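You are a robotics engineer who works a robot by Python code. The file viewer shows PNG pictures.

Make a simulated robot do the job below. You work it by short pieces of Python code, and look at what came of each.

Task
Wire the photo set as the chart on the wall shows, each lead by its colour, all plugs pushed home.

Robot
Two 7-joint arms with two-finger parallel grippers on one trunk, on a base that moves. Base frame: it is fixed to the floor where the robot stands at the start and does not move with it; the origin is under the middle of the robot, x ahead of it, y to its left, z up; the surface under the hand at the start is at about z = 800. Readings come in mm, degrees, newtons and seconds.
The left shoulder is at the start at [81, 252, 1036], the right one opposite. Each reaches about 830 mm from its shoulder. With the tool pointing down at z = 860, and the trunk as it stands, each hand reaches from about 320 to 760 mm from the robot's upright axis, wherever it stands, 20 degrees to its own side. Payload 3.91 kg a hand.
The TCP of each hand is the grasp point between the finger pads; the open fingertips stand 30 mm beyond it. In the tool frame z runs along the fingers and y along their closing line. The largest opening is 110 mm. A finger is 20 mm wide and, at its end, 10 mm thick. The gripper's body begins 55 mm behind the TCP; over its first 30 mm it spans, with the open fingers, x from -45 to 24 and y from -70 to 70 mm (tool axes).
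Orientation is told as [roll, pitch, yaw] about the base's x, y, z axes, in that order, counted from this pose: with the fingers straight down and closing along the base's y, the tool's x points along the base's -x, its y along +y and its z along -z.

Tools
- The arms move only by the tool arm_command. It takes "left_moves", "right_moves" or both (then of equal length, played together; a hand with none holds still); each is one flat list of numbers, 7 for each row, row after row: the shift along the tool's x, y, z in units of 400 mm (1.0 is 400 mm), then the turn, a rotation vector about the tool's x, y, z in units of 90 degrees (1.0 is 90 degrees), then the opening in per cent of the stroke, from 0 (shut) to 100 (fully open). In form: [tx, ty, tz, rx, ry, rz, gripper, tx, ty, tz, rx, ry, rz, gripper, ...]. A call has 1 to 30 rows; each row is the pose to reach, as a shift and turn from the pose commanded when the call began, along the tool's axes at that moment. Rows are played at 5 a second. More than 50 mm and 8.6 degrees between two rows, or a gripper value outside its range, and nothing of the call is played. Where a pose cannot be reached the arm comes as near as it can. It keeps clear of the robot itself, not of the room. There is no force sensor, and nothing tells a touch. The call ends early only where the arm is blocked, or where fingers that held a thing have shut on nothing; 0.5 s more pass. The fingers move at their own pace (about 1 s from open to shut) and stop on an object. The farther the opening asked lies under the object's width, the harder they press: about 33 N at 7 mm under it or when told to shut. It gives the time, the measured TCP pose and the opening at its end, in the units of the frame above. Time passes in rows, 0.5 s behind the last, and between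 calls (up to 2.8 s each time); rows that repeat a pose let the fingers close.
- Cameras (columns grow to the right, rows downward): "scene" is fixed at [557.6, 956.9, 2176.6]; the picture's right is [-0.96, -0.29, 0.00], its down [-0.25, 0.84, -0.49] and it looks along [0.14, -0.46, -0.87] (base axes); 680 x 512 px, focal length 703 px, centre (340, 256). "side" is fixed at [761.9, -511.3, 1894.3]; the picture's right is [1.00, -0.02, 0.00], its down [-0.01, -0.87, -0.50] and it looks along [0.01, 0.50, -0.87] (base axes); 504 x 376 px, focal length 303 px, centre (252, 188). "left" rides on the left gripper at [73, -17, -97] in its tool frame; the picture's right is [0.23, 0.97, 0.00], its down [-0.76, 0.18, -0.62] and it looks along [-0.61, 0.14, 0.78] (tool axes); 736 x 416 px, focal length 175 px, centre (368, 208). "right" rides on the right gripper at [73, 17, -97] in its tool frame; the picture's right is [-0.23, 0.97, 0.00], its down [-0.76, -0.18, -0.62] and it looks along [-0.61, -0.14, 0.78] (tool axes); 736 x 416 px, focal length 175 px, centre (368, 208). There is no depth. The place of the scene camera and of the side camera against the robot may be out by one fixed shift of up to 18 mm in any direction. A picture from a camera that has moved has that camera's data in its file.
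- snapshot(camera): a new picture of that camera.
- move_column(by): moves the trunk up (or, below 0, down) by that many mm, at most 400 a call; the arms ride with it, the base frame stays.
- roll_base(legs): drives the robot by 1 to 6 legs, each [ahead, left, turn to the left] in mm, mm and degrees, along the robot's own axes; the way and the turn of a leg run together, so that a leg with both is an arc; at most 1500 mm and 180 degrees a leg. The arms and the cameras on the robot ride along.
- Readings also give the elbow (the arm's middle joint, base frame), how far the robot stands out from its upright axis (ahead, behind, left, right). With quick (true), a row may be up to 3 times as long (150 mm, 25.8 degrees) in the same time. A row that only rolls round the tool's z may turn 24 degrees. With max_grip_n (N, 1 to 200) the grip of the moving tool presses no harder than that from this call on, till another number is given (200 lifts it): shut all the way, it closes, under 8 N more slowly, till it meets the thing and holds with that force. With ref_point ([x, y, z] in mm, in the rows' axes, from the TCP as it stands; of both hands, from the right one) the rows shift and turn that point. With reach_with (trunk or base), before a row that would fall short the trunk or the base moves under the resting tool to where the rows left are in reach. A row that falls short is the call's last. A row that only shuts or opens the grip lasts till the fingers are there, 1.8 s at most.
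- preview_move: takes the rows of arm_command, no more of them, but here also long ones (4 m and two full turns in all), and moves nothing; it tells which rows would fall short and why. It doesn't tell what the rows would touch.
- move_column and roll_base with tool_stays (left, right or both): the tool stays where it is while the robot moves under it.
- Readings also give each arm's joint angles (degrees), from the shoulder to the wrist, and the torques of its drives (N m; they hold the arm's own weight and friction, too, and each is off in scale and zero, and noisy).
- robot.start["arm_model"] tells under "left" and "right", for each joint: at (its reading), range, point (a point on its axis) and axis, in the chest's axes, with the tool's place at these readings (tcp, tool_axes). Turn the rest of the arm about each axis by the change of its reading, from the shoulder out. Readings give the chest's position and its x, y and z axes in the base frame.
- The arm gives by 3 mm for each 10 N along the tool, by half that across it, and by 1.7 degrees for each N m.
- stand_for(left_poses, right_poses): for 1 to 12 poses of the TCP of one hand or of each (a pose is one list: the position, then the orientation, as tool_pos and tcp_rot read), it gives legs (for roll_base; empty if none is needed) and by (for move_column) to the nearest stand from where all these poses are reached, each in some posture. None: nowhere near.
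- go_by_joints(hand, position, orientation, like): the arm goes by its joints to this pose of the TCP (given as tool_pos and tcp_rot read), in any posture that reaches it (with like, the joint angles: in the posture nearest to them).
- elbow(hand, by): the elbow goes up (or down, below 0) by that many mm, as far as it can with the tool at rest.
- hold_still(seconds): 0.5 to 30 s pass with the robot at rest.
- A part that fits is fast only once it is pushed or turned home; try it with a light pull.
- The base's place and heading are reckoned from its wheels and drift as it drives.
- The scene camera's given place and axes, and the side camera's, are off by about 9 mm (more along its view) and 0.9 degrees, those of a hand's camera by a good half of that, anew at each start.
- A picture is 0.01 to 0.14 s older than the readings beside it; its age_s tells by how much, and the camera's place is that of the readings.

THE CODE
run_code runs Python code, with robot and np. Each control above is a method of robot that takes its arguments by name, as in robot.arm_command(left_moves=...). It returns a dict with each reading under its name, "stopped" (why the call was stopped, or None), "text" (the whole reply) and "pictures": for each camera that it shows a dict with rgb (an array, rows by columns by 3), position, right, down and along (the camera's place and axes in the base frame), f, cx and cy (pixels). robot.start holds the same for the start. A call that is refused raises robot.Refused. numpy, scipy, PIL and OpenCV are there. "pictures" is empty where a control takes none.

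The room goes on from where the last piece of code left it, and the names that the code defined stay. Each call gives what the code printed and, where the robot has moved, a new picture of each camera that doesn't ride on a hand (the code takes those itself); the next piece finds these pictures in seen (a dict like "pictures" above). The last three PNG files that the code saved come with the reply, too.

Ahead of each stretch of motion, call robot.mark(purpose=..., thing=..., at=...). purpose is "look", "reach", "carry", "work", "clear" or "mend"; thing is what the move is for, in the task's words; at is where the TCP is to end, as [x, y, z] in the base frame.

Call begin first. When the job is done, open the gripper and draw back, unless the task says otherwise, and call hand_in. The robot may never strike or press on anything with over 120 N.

Request:
begin()

```text
The code runs in /workdir/runs/start0.
time: 0.0
left_tool_pos: [485.4, 243.1, 1043.4]
left_tcp_rot: [0.0, 0.0, 0.2]
left_finger_gap: 109.9
left_joint angles: [135.0, 45.5, -70.1, 102.1, -75.3, 115.2, -118.7]
left_joint torques: [11.68, -1.2, 7.48, -1.97, 0.17, -0.37, 0.29]
left_elbow: [327.9, 468.5, 1092.9]
right_tool_pos: [409.9, -138.1, 1066.2]
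right_tcp_rot: [0.0, 0.0, -0.1]
right_finger_gap: 110.1
right_joint angles: [136.6, 32.6, -64.4, 111.2, 113.8, -115.2, 86.6]
right_joint torques: [18.97, -0.51, 9.31, -2.89, 0.0, -0.14, -0.03]
right_elbow: [366.5, -409.9, 1111.9]
trunk travel left (down, up): [-297.0, 217.0]
robot x, y, heading: [1.5, 0.6, -0.1]
stands out: [536.0, 316.0, 545.0, 482.0]
chest position: [64.1, 0.2, 1047.9]
chest axes: [[0.8314, 0.0, -0.5557], [0.0, 1.0, 0.0], [0.5557, 0.0, 0.8314]]
at 0 s; pictures: scene, side
```

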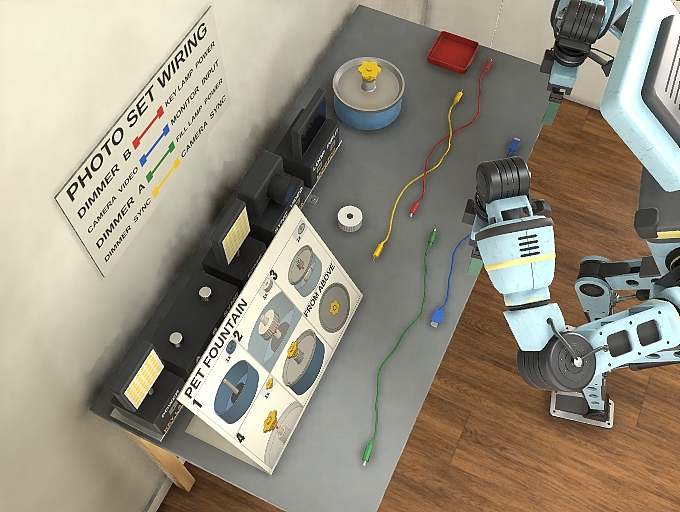

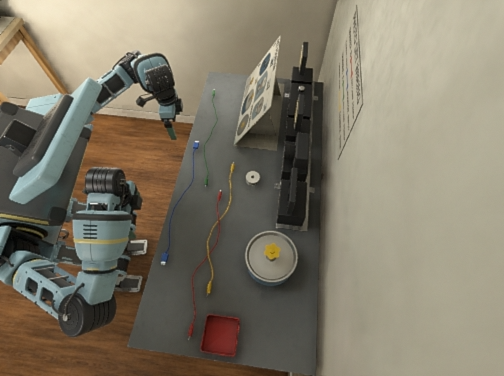

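```python
from PIL import Image
import cv2
print(robot.start.keys())
for k,v in robot.start.items():
    if k not in('pictures','text'): print(k,v)
def save(p,name,scale=1,crop=None):
    im=Image.fromarray(np.asarray(p['rgb']).astype(np.uint8))
    if crop: im=im.crop(crop)
    if scale!=1: im=im.resize((int(im.width*scale),int(im.height*scale)),Image.LANCZOS)
    im.save(name)
P={}
for c in ['scene','side','left','right']:
    r=robot.snapshot(camera=c); P[c]=r['pictures'][c]
    print(c,{k:v for k,v in P[c].items() if k!='rgb'})
save(P['left'],'l.png',2);save(P['right'],'r.png',2);save(P['scene'],'s.png',2.5)
```

```text
dict_keys(['stopped', 'text', 'time', 'left_tool_pos', 'left_tcp_rot', 'left_finger_gap', 'left_joint angles', 'left_joint torques', 'left_elbow', 'right_tool_pos', 'right_tcp_rot', 'right_finger_gap', 'right_joint angles', 'right_joint torques', 'right_elbow', 'trunk travel left (down, up)', 'robot x, y, heading', 'stands out', 'chest position', 'chest axes', 'pictures', 'arm_model'])
stopped None
time 0.0
left_tool_pos [485.4, 243.1, 1043.4]
left_tcp_rot [0.0, 0.0, 0.2]
left_finger_gap 109.9
left_joint angles [135.0, 45.5, -70.1, 102.1, -75.3, 115.2, -118.7]
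left_joint torques [11.68, -1.2, 7.48, -1.97, 0.17, -0.37, 0.29]
left_elbow [327.9, 468.5, 1092.9]
right_tool_pos [409.9, -138.1, 1066.2]
right_tcp_rot [0.0, 0.0, -0.1]
right_finger_gap 110.1
right_joint angles [136.6, 32.6, -64.4, 111.2, 113.8, -115.2, 86.6]
right_joint torques [18.97, -0.51, 9.31, -2.89, 0.0, -0.14, -0.03]
right_elbow [366.5, -409.9, 1111.9]
trunk travel left (down, up) [-297.0, 217.0]
robot x, y, heading [1.5, 0.6, -0.1]
stands out [536.0, 316.0, 545.0, 482.0]
chest position [64.1, 0.2, 1047.9]
chest axes [[0.8314, 0.0, -0.5557], [0.0, 1.0, 0.0], [0.5557, 0.0, 0.8314]]
arm_model {'left': {'at': [134.98, 45.54, -70.14, 102.06, -75.3, 115.16, -118.73], 'range': [[-66.0, 170.0], [-23.0, 147.0], [-147.0, 147.0], [2.0, 144.0], [-164.0, 164.0], [-115.0, 115.0], [-172.0, 172.0]], 'point': [[20.0, 182.0, 0.0], [20.0, 252.0, 0.0], [69.5, 323.3, 49.4], [191.9, 469.8, 186.2], [220.3, 408.6, 263.8], [246.6, 242.9, 388.2], [277.2, 242.9, 342.5]], 'axis': [[0.0, -1.0, 0.0], [-0.7069, 0.0, 0.7074], [-0.4954, -0.7137, -0.4951], [0.8364, -0.238, -0.4938], [-0.126, 0.7933, -0.5957], [0.7283, 0.4817, 0.4875], [-0.5561, -0.0002, 0.8311]], 'slides': [False, False, False, False, False, False, False], 'tcp': [352.3, 242.9, 230.3], 'tool_axes': [[-0.8311, -0.0012, -0.5561], [-0.0011, 1.0, -0.0005], [0.5561, 0.0002, -0.8311]]}, 'right': {'at': [136.58, 32.6, -64.42, 111.23, 113.84, -115.17, 86.61], 'range': [[-66.0, 170.0], [-23.0, 147.0], [-147.0, 147.0], [2.0, 144.0], [-164.0, 164.0], [-115.0, 115.0], [-172.0, 172.0]], 'point': [[20.0, -182.0, 0.0], [20.0, -252.0, 0.0], [77.8, -305.8, 61.1], [213.3, -408.5, 223.1], [211.0, -326.5, 285.0], [171.2, -137.8, 365.3], [201.7, -137.8, 319.5]], 'axis': [[0.0, -1.0, 0.0], [0.7263, 0.0, -0.6874], [0.5791, -0.5388, 0.6119], [-0.815, -0.3638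, 0.4511], [-0.1907, 0.9034, 0.384], [0.8299, -0.0606, 0.5547], [0.5557, 0.0, -0.8314]], 'slides': [False, False, False, False, False, False, False], 'tcp': [276.8, -137.8, 207.3], 'tool_axes': [[-0.8314, 0.0014, -0.5557], [0.0012, 1.0, 0.0008], [0.5557, 0.0, -0.8314]]}}
scene {'position': array([ 557.6,  956.9, 2176.6]), 'right': array([-0.9571, -0.2896,  0.    ]), 'down': array([-0.2532,  0.8367, -0.4856]), 'along': array([ 0.1406, -0.4648, -0.8742]), 'f': 703.4, 'cx': 340.0, 'cy': 256.0, 'age_s': 0.102}
side {'position': array([ 761.9, -511.3, 1894.3]), 'right': array([ 0.9999, -0.0165,  0.    ]), 'down': array([-0.0144, -0.8686, -0.4953]), 'along': array([ 0.0082,  0.4952, -0.8687]), 'f': 303.3, 'cx': 252.0, 'cy': 188.0, 'age_s': 0.118}
left {'position': array([ 412.7,  226. , 1140.2]), 'right': array([-0.2276,  0.9738, -0.0022]), 'down': array([0.761 , 0.1792, 0.6235]), 'along': array([ 0.6075,  0.1403, -0.7818]), 'f': 174.6, 'cx': 368.0, 'cy': 208.0, 'age_s': 0.114}
right {'position': array([ 337.5, -121.2, 1163.7]), 'right': array([2.287e-01, 9.735e-01, 1.000e-04]), 'down': array([ 0.7606, -0.1787,  0.6241]), 'along': array([ 0.6076, -0.1427, -0.7813]), 'f': 174.6, 'cx': 368.0, 'cy': 208.0, 'age_s': 0.126}
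at 0 s; pictures: l.png, r.png, s.png
```

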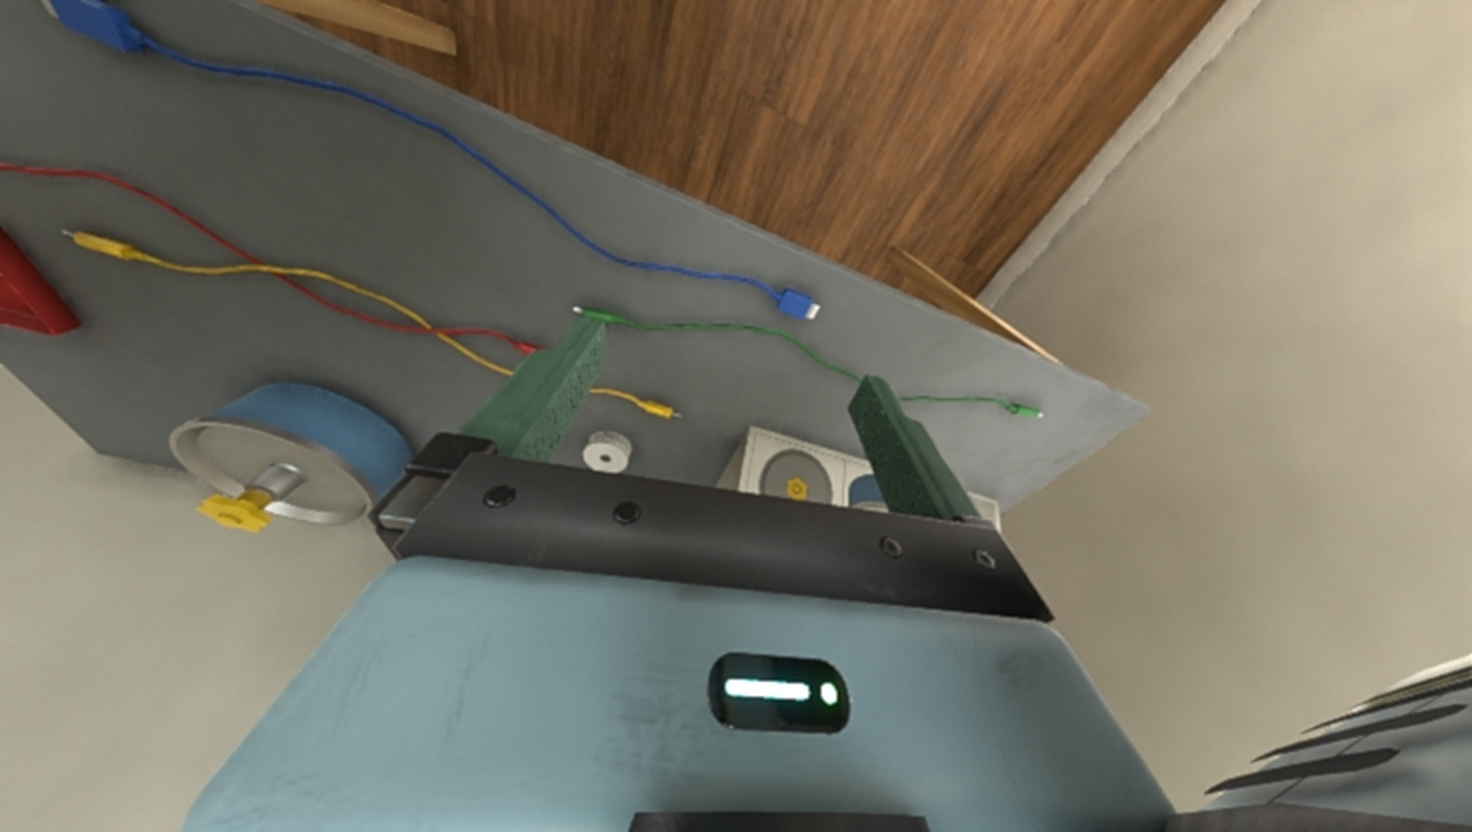

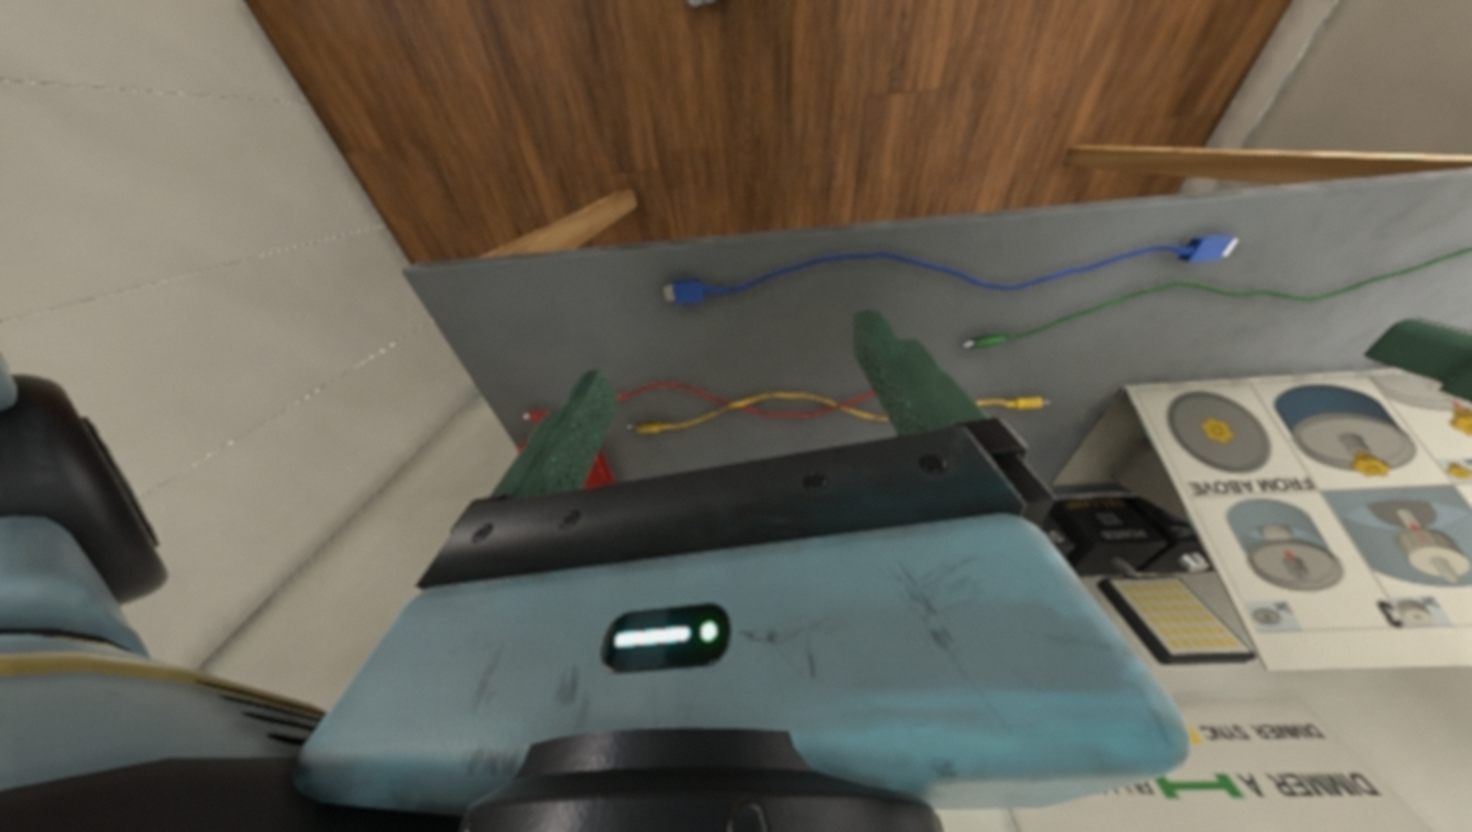

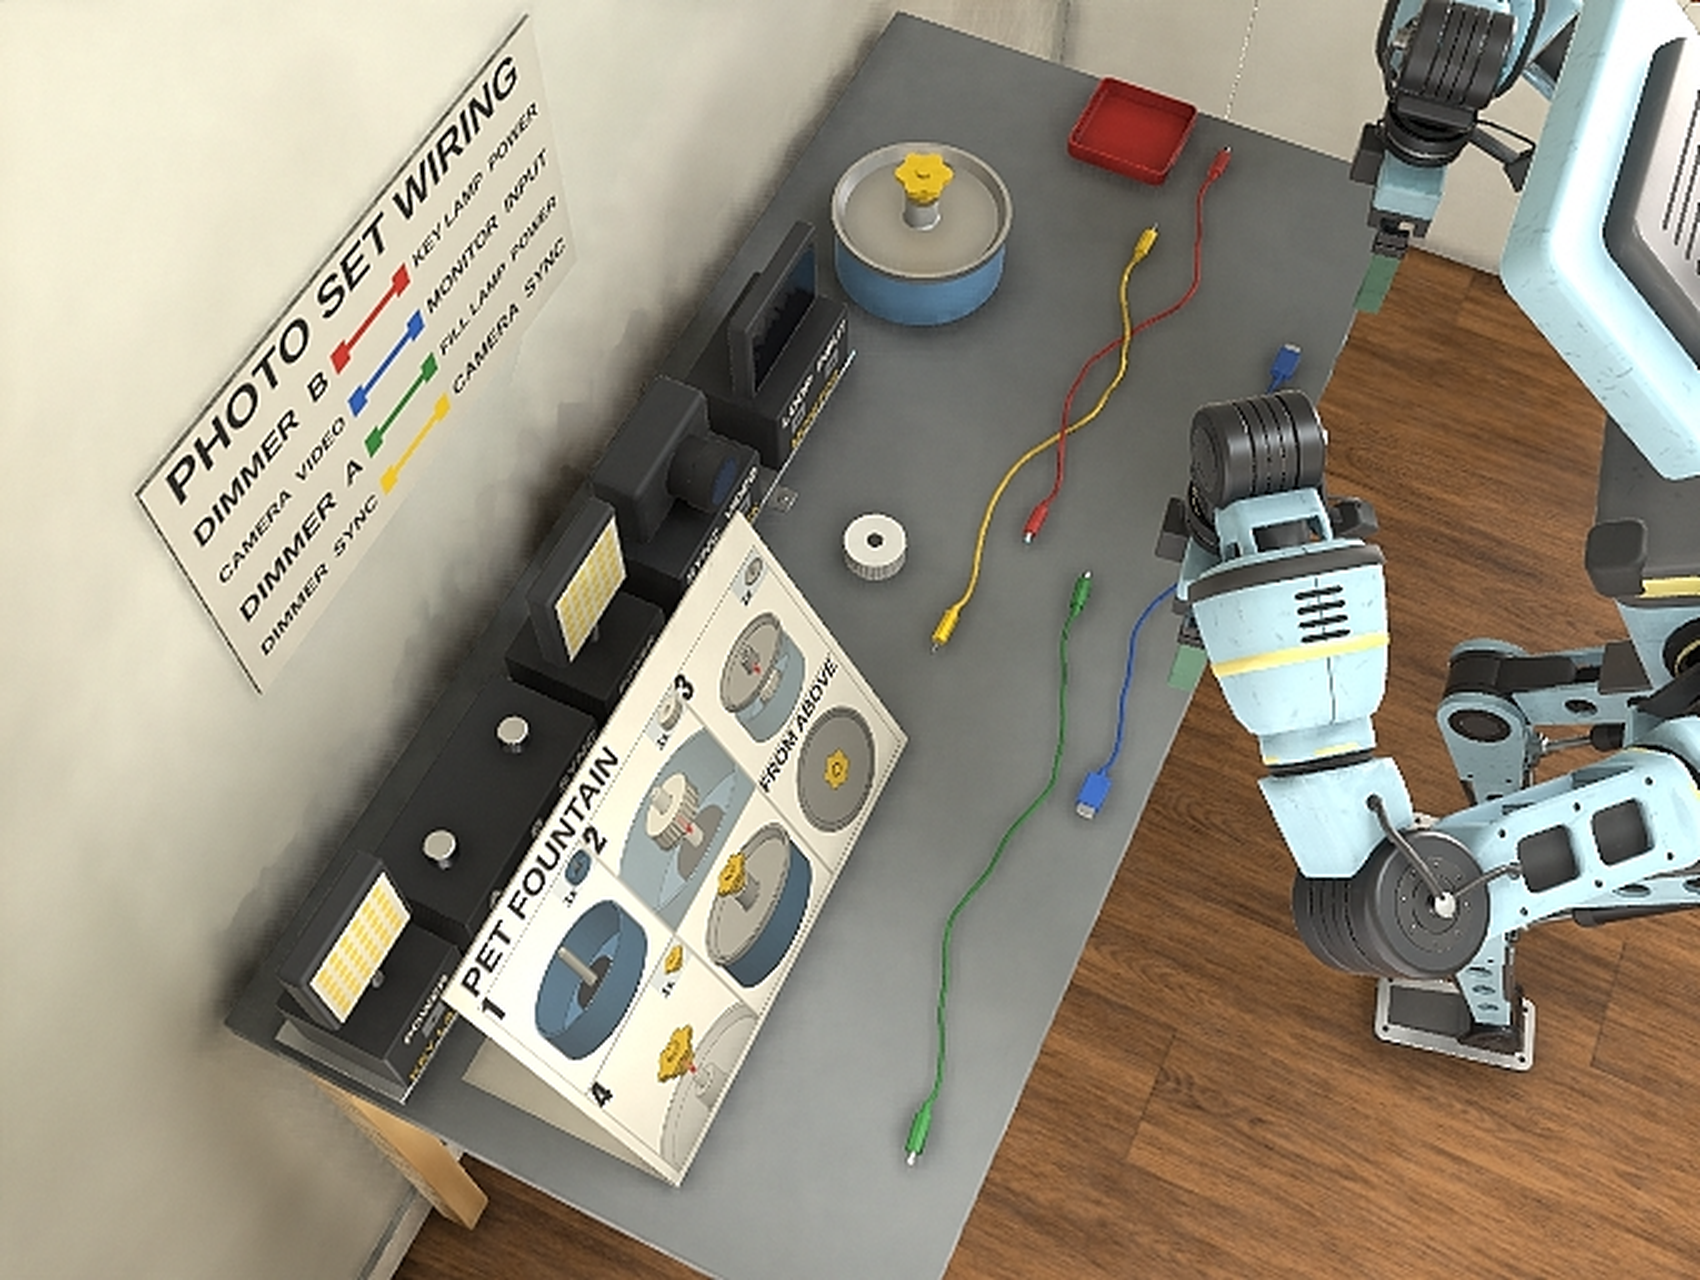

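```python
save(P['side'],'a.png',5,(130,20,380,260));save(P['scene'],'b.png',6,(200,70,400,270));save(P['scene'],'c.png',5,(80,230,340,490))
```

```text
at 0 s; pictures: a.png, b.png, c.png
```

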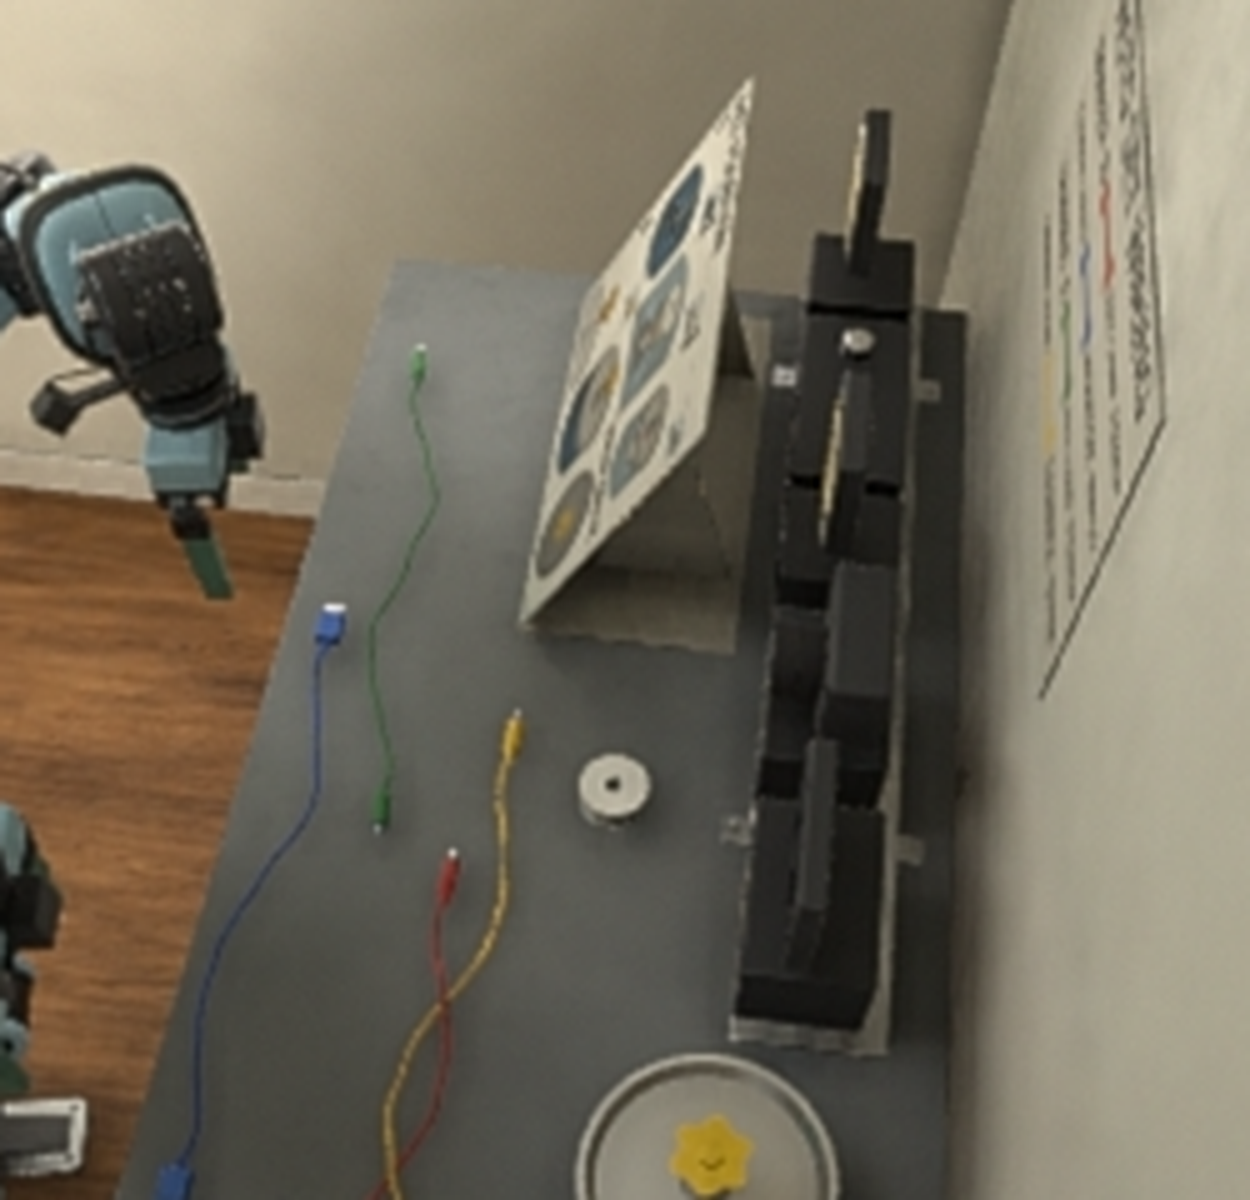

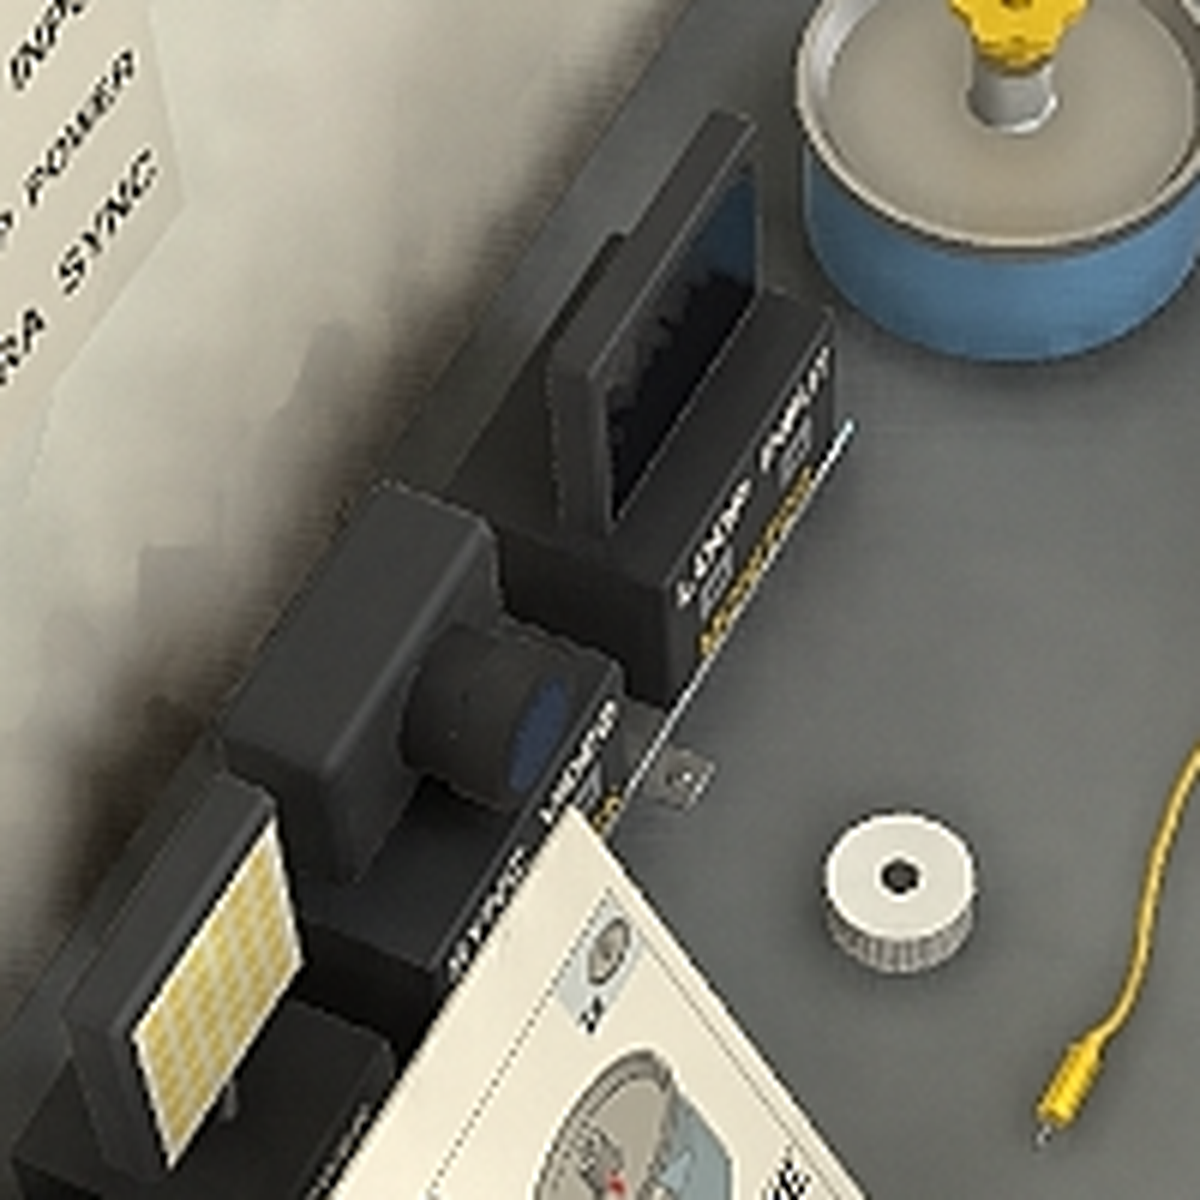

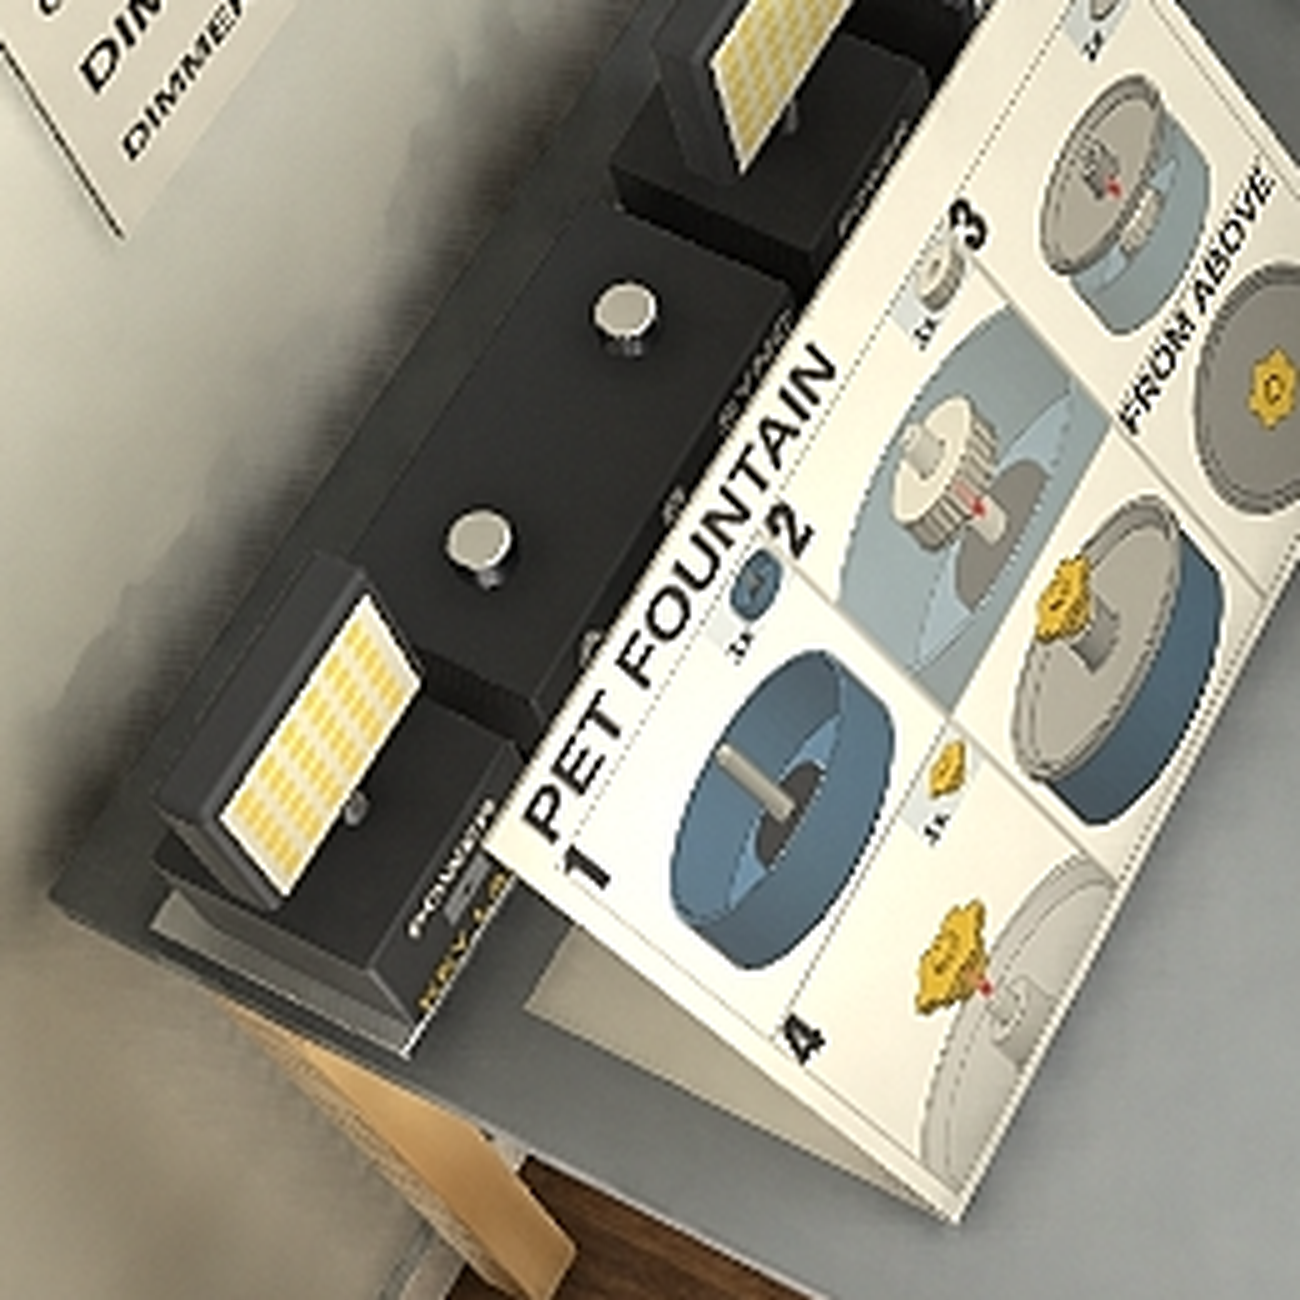

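```python
np.set_printoptions(precision=1,suppress=True)
def ray(p,u,v):
    d=np.array(p['along'])+np.array(p['right'])*(u-p['cx'])/p['f']+np.array(p['down'])*(v-p['cy'])/p['f']
    return np.array(p['position'],float),d/np.linalg.norm(d)
def onz(p,u,v,z):
    o,d=ray(p,u,v); return o+d*(z-o[2])/d[2]
def proj(p,X):
    d=np.array(X,float)-p['position']; z=d@p['along']
    return np.array([p['cx']+p['f']*(d@p['right'])/z,p['cy']+p['f']*(d@p['down'])/z])
def tri(*obs):
    A=np.zeros((3,3));b=np.zeros(3);R=[]
    for p,u,v in obs:
        o,d=ray(p,u,v);M=np.eye(3)-np.outer(d,d);A+=M;b+=M@o;R.append((o,M))
    X=np.linalg.solve(A,b)
    return X,[round(float(np.linalg.norm(M@(X-o))),1) for o,M in R]
S=lambda u,v:(P['scene'],u/2.5,v/2.5)
A_=lambda u,v:(P['side'],130+u/5,20+v/5)
L_=lambda u,v:(P['left'],u/2,v/2)
R_=lambda u,v:(P['right'],u/2,v/2)
pts={'card top L':(S(443,1000),A_(752,76)),'card top R':(S(738,512),A_(706,436),R_(1268,668)),
'card bot R':(S(908,738),A_(521,626),L_(752,428),R_(1125,385)),
'green L tip':(S(911,1163),A_(421,345),L_(1042,414)),'green R tip':(S(1088,573),A_(379,833),L_(574,310),R_(965,345)),
'yellow L tip':(S(934,652),A_(518,709),L_(682,415),R_(1050,402)),'red L tip':(S(1028,542),A_(453,850)),
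'blue L tip':(S(1084,816),A_(335,604),L_(818,312),R_(1236,246)),
'filter':(S(875,540),A_(613,784),L_(605,458)),
'knob1':(S(440,846),A_(857,341)),
'plate FR':(S(856,352),A_(730,1036)),
'bracket':(S(785,498),A_(736,830)),
'flower':(S(923,175),A_(712,1155),L_(232,516)),
'foot back L':(S(463,1079),A_(771,318)),
'table BL':(S(226,1025),A_(968,312)),
}
for k,o in pts.items(): print(k,*tri(*o))
print()
for k,o in {'card bot L':S(680,1186),'plate FL':S(405,1102),'plate BL':S(276,1040),'plate FR':S(856,352),'table BR':S(898,12),'table BL':S(226,1025),'table f1':S(945,1278),'table f2':S(1320,400),'table l':S(715,1278),'foot back R':A_(733,653),'table FL':A_(397,261),'tFL':L_(1150,408),'tFR':R_(405,268),
 'red R':S(1229,148),'yel R':S(1157,224),'blue R':S(1294,346)}.items(): print(k,onz(*o,800))
```

```text
card top L [ 904.5  703.4 1086.8] [0.4, 0.4]
card top R [ 847.1  291.3 1063.3] [6.7, 11.3, 11.8]
card bot R [695.6 312.5 802.1] [9.6, 17.5, 4.6, 13.8]
green L tip [593.1 658.4 814.7] [8.2, 15.1, 15.7]
green R tip [582.9 101.5 806.6] [8.1, 14.7, 4.4, 12.3]
yellow L tip [695.7 223.1 804.4] [8.9, 16.0, 6.7, 10.9]
red L tip [647.3  92.5 823.1] [2.7, 2.7]
blue L tip [531.  338.  806.4] [9.5, 16.5, 5.7, 12.0]
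filter [774.8 139.  828.9] [8.4, 8.7, 11.9]
knob1 [1004.2  555.5  927.6] [1.5, 1.5]
plate FR [861.5 -71.8 820.6] [1.2, 1.2]
bracket [876.1 109.2 819.7] [0.7, 0.7]
flower [ 832.6 -205.8  929.7] [6.0, 5.7, 8.4]
foot back L [945.4 696.9 830.3] [1.7, 1.7]
table BL [1144.8  709.9  822.8] [0.6, 0.6]

card bot L [765.1 719.2 800. ]
plate FL [992.2 721.  800. ]
plate BL [1110.4  705.3  800. ]
plate FR [867.3 -87.4 800. ]
table BR [ 960.1 -558.6  800. ]
table BL [1154.   705.8  800. ]
table f1 [553.7 725.1 800. ]
table f2 [ 420.2 -161.5  800. ]
table l [717.8 774.7 800. ]
foot back R [885.3 303.  800. ]
table FL [557.8 823.8 800. ]
tFL [549.1 775.8 800. ]
tFR [ 361.3 -465.4  800. ]
red R [ 567.2 -462.5  800. ]
yel R [ 618.2 -336.2  800. ]
blue R [ 455.7 -219.7  800. ]
at 0 s; pictures: none, as the robot has not moved
```

```python
save(P['side'],'a.png',3);save(P['side'],'b.png',10,(220,25,340,165));save(P['right'],'c.png',6,(500,170,736,380))
print(onz(P['side'],160,120,0),onz(P['side'],70,113,0))
print(onz(*L_(985,295),0),onz(*L_(1225,0),0),onz(*R_(245,0),0),onz(*R_(410,262),0))
print(onz(*S(1375,1040),0),onz(*S(1535,1072),0),onz(*S(1380,980),0),onz(P['side'],146,240,0),onz(P['side'],143,291,0))
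```

```text
[  32.2 1226.2   -0. ] [-731.4 1316.2    0. ]
[ 619.8 1107.4    0. ] [ -48.4 1189.2    0. ] [ -135.7 -1112.2     0. ] [  402.1 -1192.5     0. ]
[109.4 159.    0. ] [-87.4 141.8   0. ] [115.1  79.3   0. ] [ 79.1 188.    0. ] [ 111.5 -134.7    0. ]
at 0 s; pictures: a.png, b.png, c.png
```

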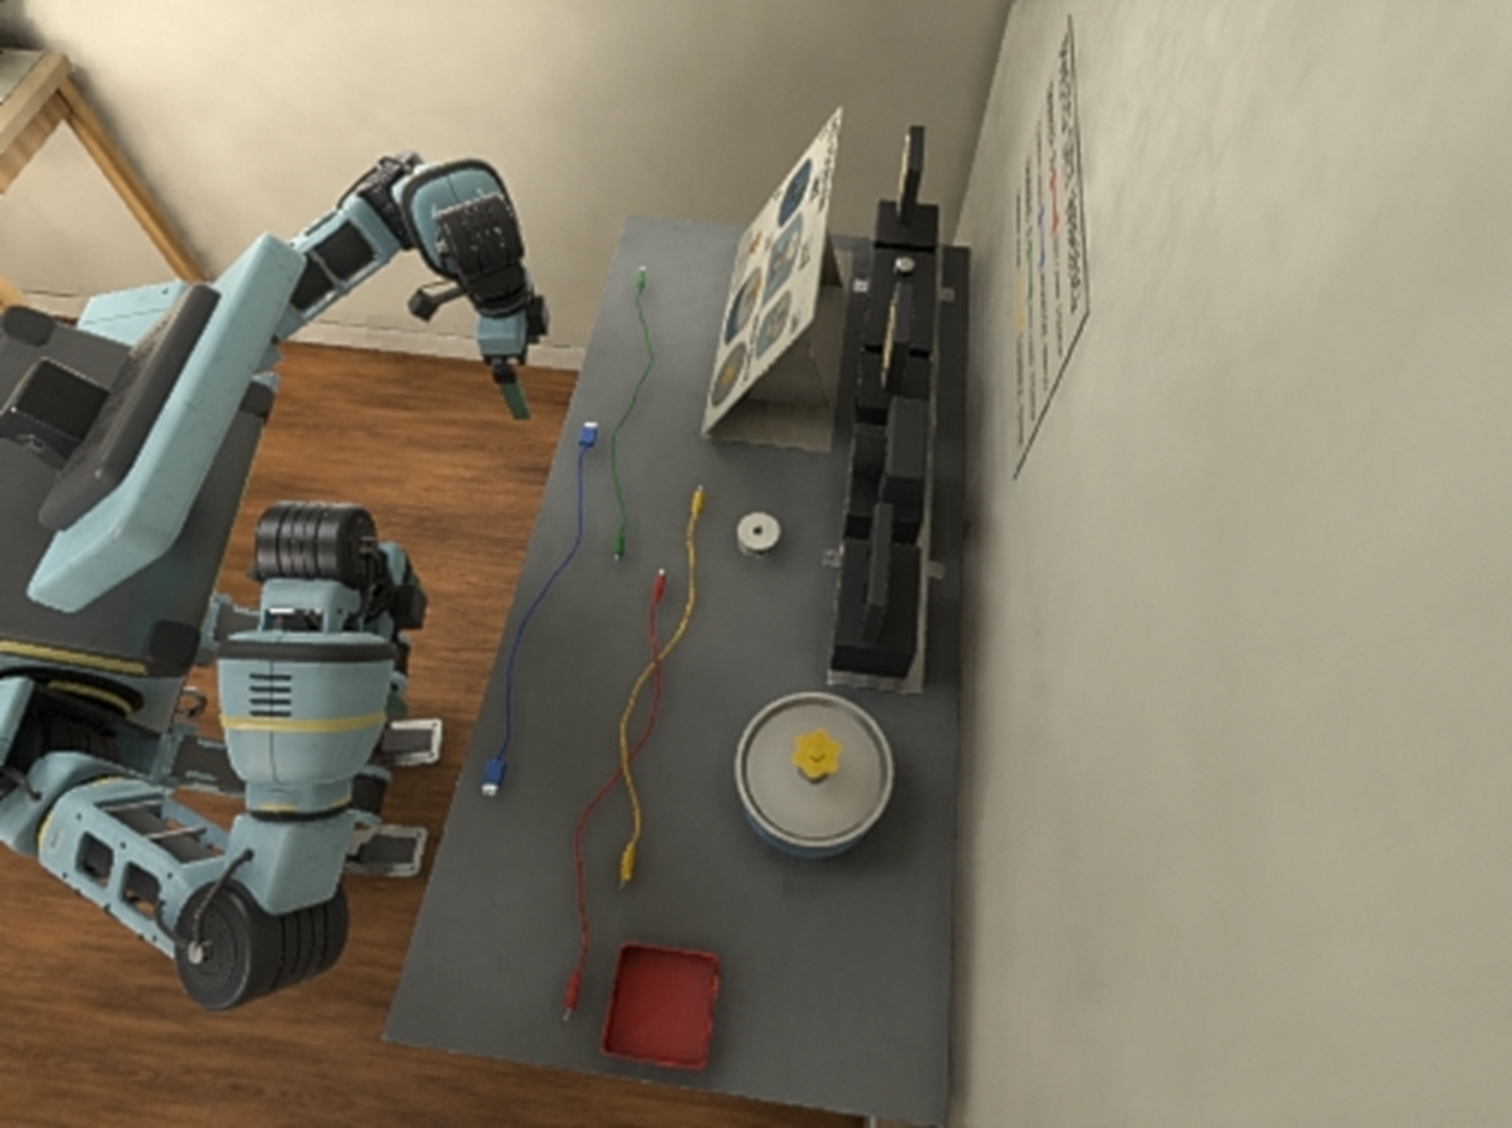

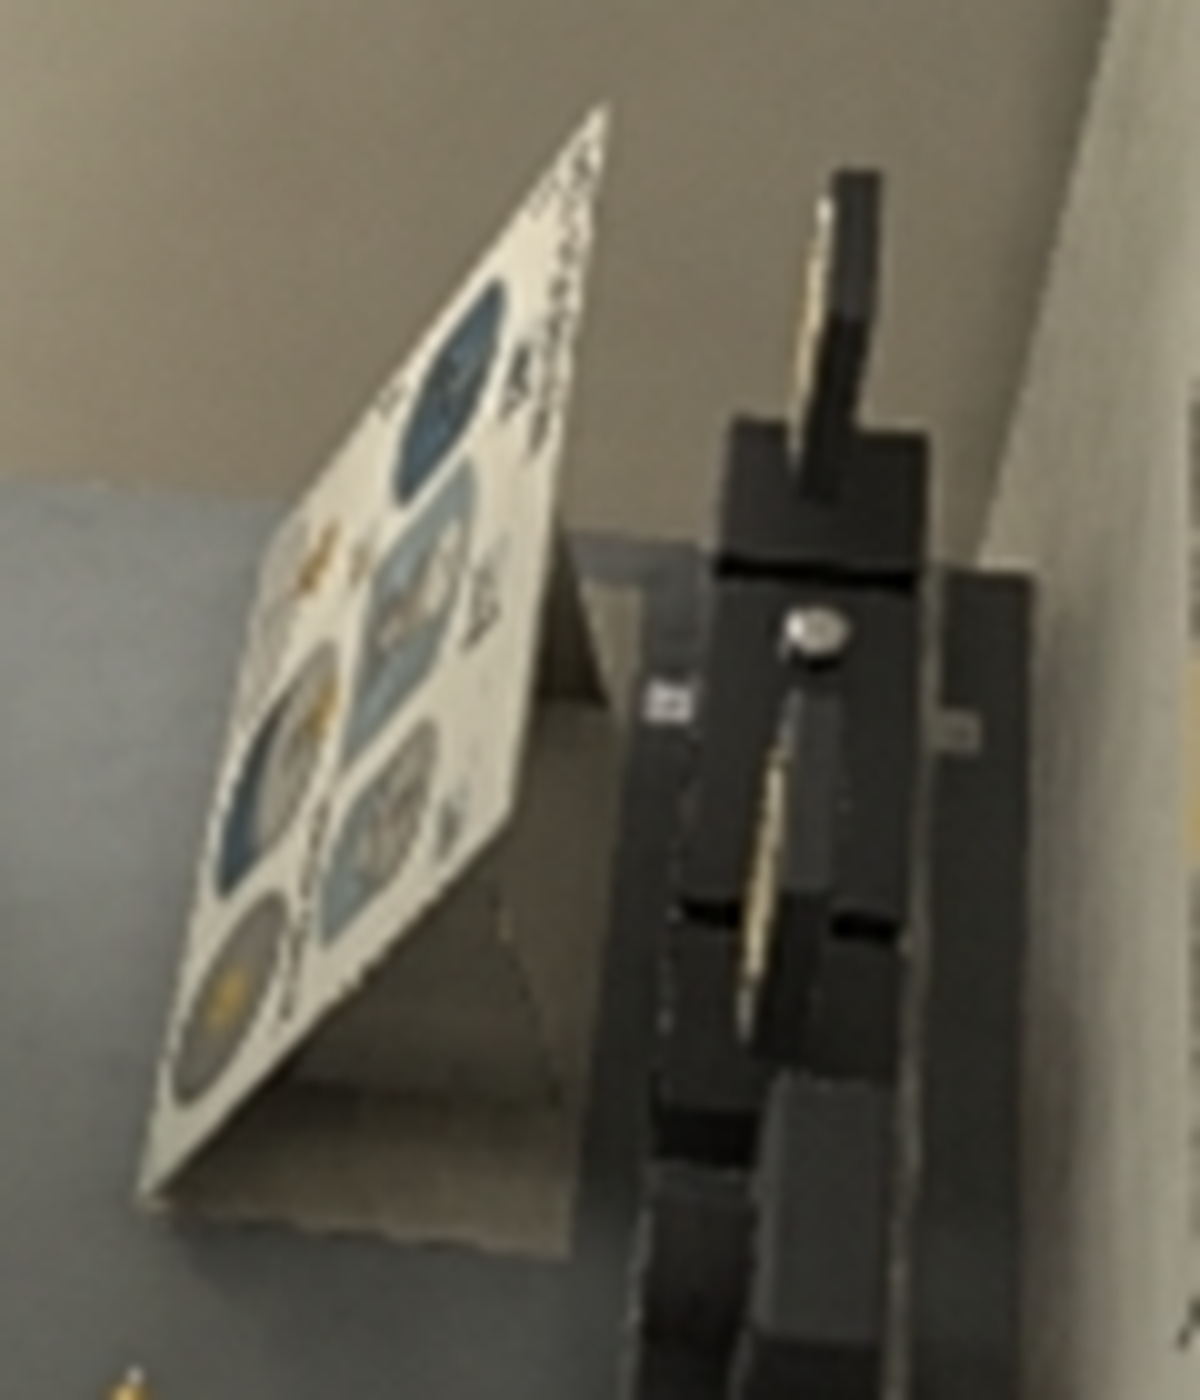

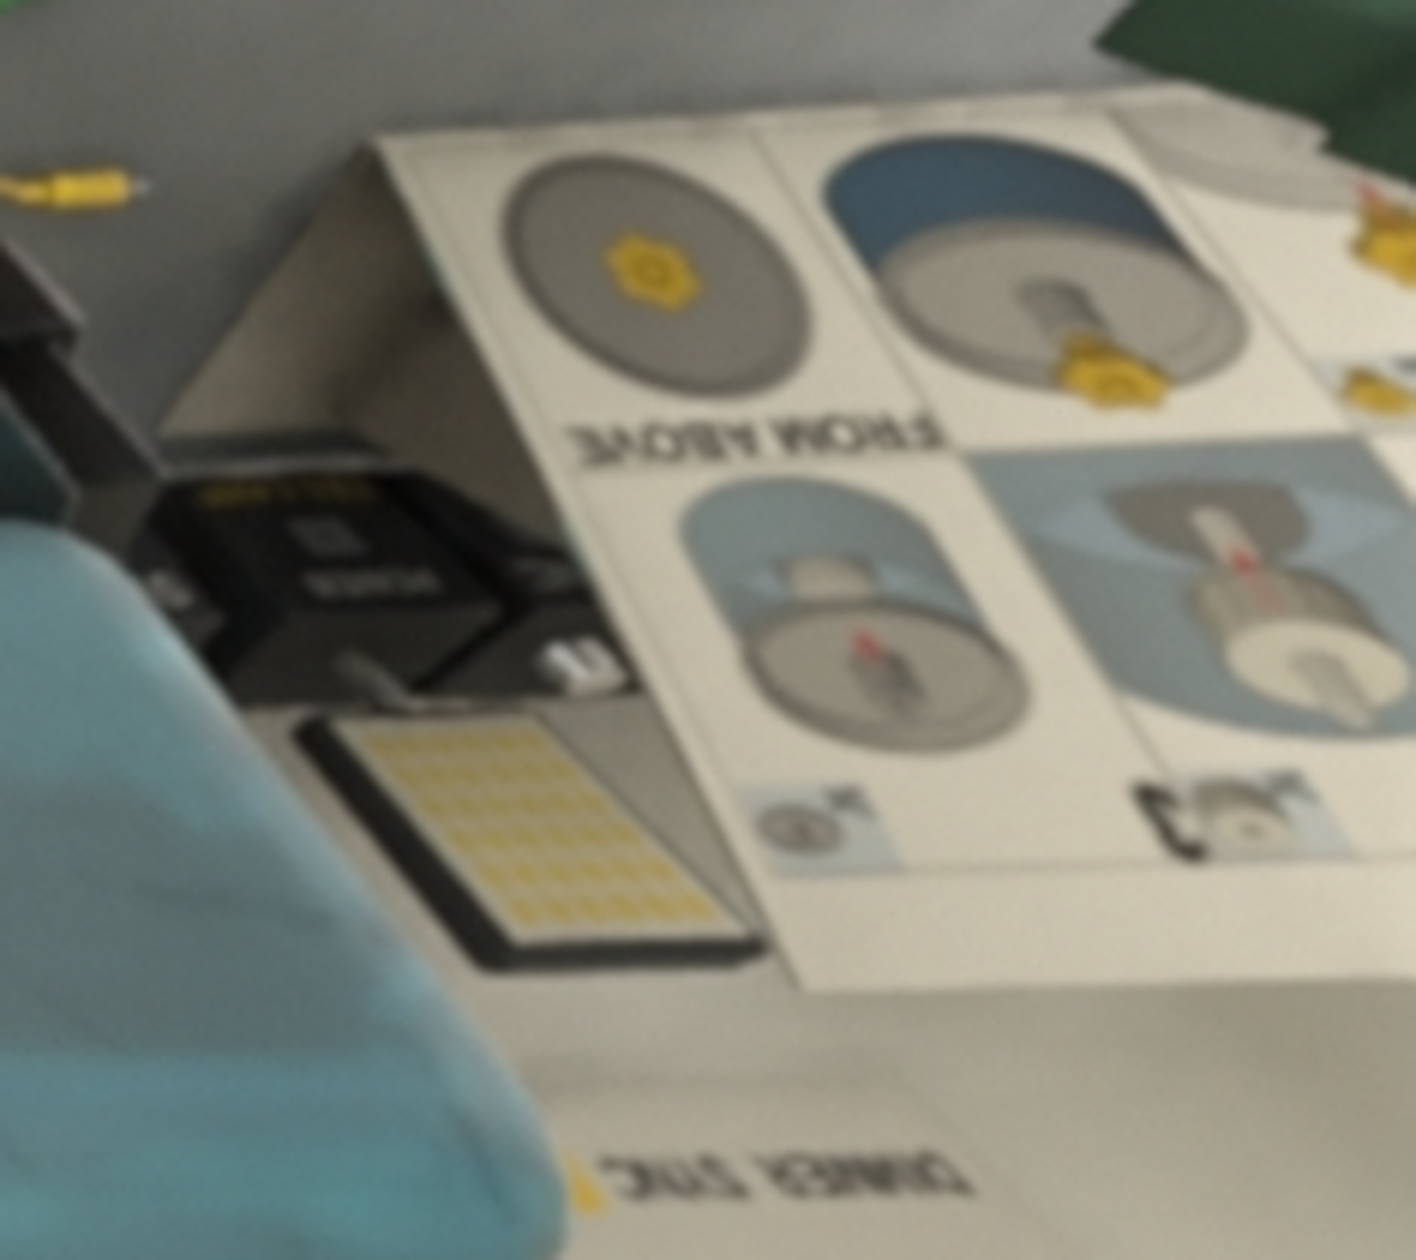

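```python
from scipy.spatial.transform import Rotation as Rot
from scipy.optimize import least_squares
from PIL import ImageDraw
def tile(p,u,v,h=12,s=12,marks=(),label='',gain=1,w=None):
    w=w or h
    u0,v0=int(round(u))-w,int(round(v))-h
    a=np.asarray(p['rgb']).astype(float)
    if gain!=1: a=255*(a/255)**(1/gain)
    im=Image.fromarray(a.clip(0,255).astype(np.uint8)).crop((u0,v0,u0+2*w,v0+2*h)).resize((2*w*s,2*h*s),Image.BICUBIC)
    d=ImageDraw.Draw(im); st=5 if s>=8 else (10 if s>=4 else 20)
    for x in range(u0,u0+2*w+1):
        if x%st==0: d.line([((x-u0)*s,0),((x-u0)*s,6)],fill='cyan'); d.text(((x-u0)*s-8,7),str(x),fill='cyan')
    for y in range(v0,v0+2*h+1):
        if y%st==0: d.line([(0,(y-v0)*s),(6,(y-v0)*s)],fill='cyan'); d.text((8,(y-v0)*s-5),str(y),fill='cyan')
    for m in marks:
        x,y=(m[0]-u0)*s,(m[1]-v0)*s; d.line([(x-4,y),(x+4,y)],fill='magenta'); d.line([(x,y-4),(x,y+4)],fill='magenta')
    d.text((30,2*h*s-14),label+f' o=({u0},{v0}) s={s}',fill='yellow')
    return im
def montage(ts,name,n=4):
    w=max(t.width for t in ts);h=max(t.height for t in ts)
    M=Image.new('RGB',(w*min(n,len(ts)),h*((len(ts)+n-1)//n)))
    for i,t in enumerate(ts): M.paste(t,((i%n)*w,(i//n)*h))
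    M.save(name)
B_=lambda u,v:(P['side'],220+u/10,25+v/10)
A3=lambda u,v:(P['side'],u/3,v/3)
R6=lambda u,v:(P['right'],500+u/6,170+v/6)
C5=lambda u,v:(P['scene'],80+u/5,230+v/5)
pts={'card top L':(C5(484,848),B_(607,100)),'card top R':(S(738,512),B_(511,822),R6(803,992)),
'card bot R':(S(908,738),B_(139,1200),L_(752,428),R6(374,137)),
'green L tip':(S(911,1163),A_(421,345),L_(1042,414)),'green R tip':(S(1088,573),A_(379,833),L_(574,310),R_(965,345)),
'yellow L tip':(S(934,652),A_(518,709),L_(682,415),R6(150,186)),'red L tip':(S(1028,542),A_(453,850)),
'blue L tip':(S(1084,816),A_(335,604),L_(818,312),R_(1236,246)),
'blue R tip':(S(1294,346),A3(489,793),R_(665,293)),
'red R tip':(S(1228,147),A3(568,1018),R_(524,417)),
'yel R tip':(S(1157,224),A3(623,888),R_(628,427),L_(61,233)),
'filter':(S(875,540),A_(613,784),L_(605,458)),
'knob1':(C5(480,540),B_(818,630)),
'plate FR':(S(856,352),A_(730,1036)),
'bracket':(S(785,498),A_(736,830)),
'flower':(S(923,175),A_(712,1155),L_(232,516)),
'cardflower':(S(836,769),B_(228,995),L_(797,489),R6(653,272)),
'foot back L':(C5(524,1005),B_(642,589)),
'foot back R':(B_(568,1257),R6(158,432)),
'table BL':(C5(52,895),B_(1037,574)),
'table FL':(A_(397,261),L_(1150,408)),
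'table FR':(A3(385,1038),R_(405,268)),
'table BR':(A3(947,1124),S(898,12),L_(100,453)),
}
camn={id(P[c]):c for c in P}
def adj(p,x):
    q=dict(p);R=Rot.from_rotvec(np.radians(x[3:6])).as_matrix()
    q['position']=p['position']+x[:3]
    for k in('right','down','along'): q[k]=R@p[k]
    return q
names=list(pts);X0=np.array([tri(*pts[k])[0] for k in names])
def cams(x):
    sh=np.r_[x[24:27],0,0,0]
    return {'scene':adj(P['scene'],x[0:6]+sh),'side':adj(P['side'],x[6:12]+sh),'left':adj(P['left'],x[12:18]),'right':adj(P['right'],x[18:24])}
def res(x):
    C=cams(x);zt=x[27];X=x[28:].reshape(-1,3);r=[]
    for k,Xk in zip(names,X):
        for p,u,v in pts[k]: r+=list((proj(C[camn[id(p)]],Xk)-[u,v])/0.5)
        if 'tip' in k: r.append((Xk[2]-zt-7)/1.5)
        if 'table' in k: r.append((Xk[2]-zt)/1.5)
        if 'foot' in k: r.append((Xk[2]-zt-2)/1.5)
    r+=list(x[:27]/np.array(([5]*3+[.5]*3)*2+([3]*3+[.3]*3)*2+[8]*3));r.append((zt-800)/5)
    return np.array(r)
sol=least_squares(res,np.r_[np.zeros(27),800,X0.ravel()],loss='soft_l1')
print(sol.x[:24].reshape(4,6),sol.x[24:28]);CX=sol.x[:27].copy();C0=cams(sol.x)
W={}
for k,Xk in zip(names,sol.x[28:].reshape(-1,3)):
    W[k]=Xk;print(k,Xk,[ (proj(C0[camn[id(p)]],Xk)-[u,v]).round(1).tolist() for p,u,v in pts[k]])
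```

```text
[[-1.1  2.   1.  -0.2  0.1  0.1]
 [-1.3 -1.5 -3.7 -0.7 -0.3 -0. ]
 [-0.4 -3.6 -0.7  0.1 -0.3 -0.1]
 [ 1.3  3.1  5.2 -0.   0.1  0.1]] [ -8.8   1.1  -6.6 795.5]
card top L [ 901.   697.9 1060.1] [[0.0, 0.0], [0.0, -0.0]]
card top R [ 839.   283.3 1059.9] [[-0.1, -0.2], [-0.2, -0.5], [-0.0, -0.2]]
card bot R [691.  305.  800.9] [[-0.2, 0.3], [-0.1, 0.4], [-1.0, -0.9], [0.5, 0.7]]
green L tip [589.  651.2 802.2] [[-0.1, -0.1], [-0.1, 0.3], [0.2, 0.0]]
green R tip [580.5  96.2 803.2] [[-0.2, -0.3], [0.3, 0.1], [0.1, -0.3], [0.0, -0.1]]
yellow L tip [691.8 217.2 802.7] [[0.0, 0.2], [0.1, -0.1], [-0.4, 0.3], [-0.0, -0.4]]
red L tip [640.3  80.  802.6] [[0.0, 0.0], [0.0, 0.0]]
blue L tip [528.1 332.5 803.2] [[0.0, 0.2], [0.3, -0.2], [-0.2, -0.2], [-0.0, 0.0]]
blue R tip [ 445.6 -219.4  802.4] [[0.1, -0.2], [0.3, -0.0], [0.1, -0.2]]
red R tip [ 558.9 -461.7  803.1] [[-0.1, -0.0], [0.1, 0.1], [0.0, -0.3]]
yel R tip [ 608.7 -332.8  804.2] [[-0.3, -0.0], [-0.4, 0.7], [0.3, 0.4], [0.2, -0.5]]
filter [772.1 129.8 819.4] [[0.3, 0.2], [0.3, 0.2], [0.0, 0.2]]
knob1 [1001.7  547.7  902.2] [[0.1, 0.0], [0.1, -0.0]]
plate FR [855.8 -84.4 802.9] [[-0.1, -0.0], [-0.1, 0.0]]
bracket [870.3  97.2 799.2] [[-0.1, -0.0], [-0.3, 0.0]]
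flower [ 828.3 -214.8  924.5] [[0.3, -0.2], [0.0, 0.1], [0.2, 0.1]]
cardflower [733.2 375.4 856.1] [[0.3, 0.1], [0.2, 0.2], [0.1, 0.2], [-0.1, 0.1]]
foot back L [943.8 690.  797.7] [[0.1, 0.1], [0.5, 0.0]]
foot back R [879.7 278.4 797.3] [[-0.1, -0.3], [-0.2, 0.1]]
table BL [1142.7  703.4  795.1] [[-0.1, -0.1], [-0.3, -0.2]]
table FL [554.8 783.7 795.1] [[-0.7, -0.0], [-0.0, 0.2]]
table FR [ 363.7 -474.9  793.1] [[-0.1, -0.6], [-0.3, 0.3]]
table BR [ 951.6 -564.8  794.2] [[-0.1, -0.0], [0.1, 0.1], [-0.1, 0.6]]
at 0 s; pictures: none, as the robot has not moved
```

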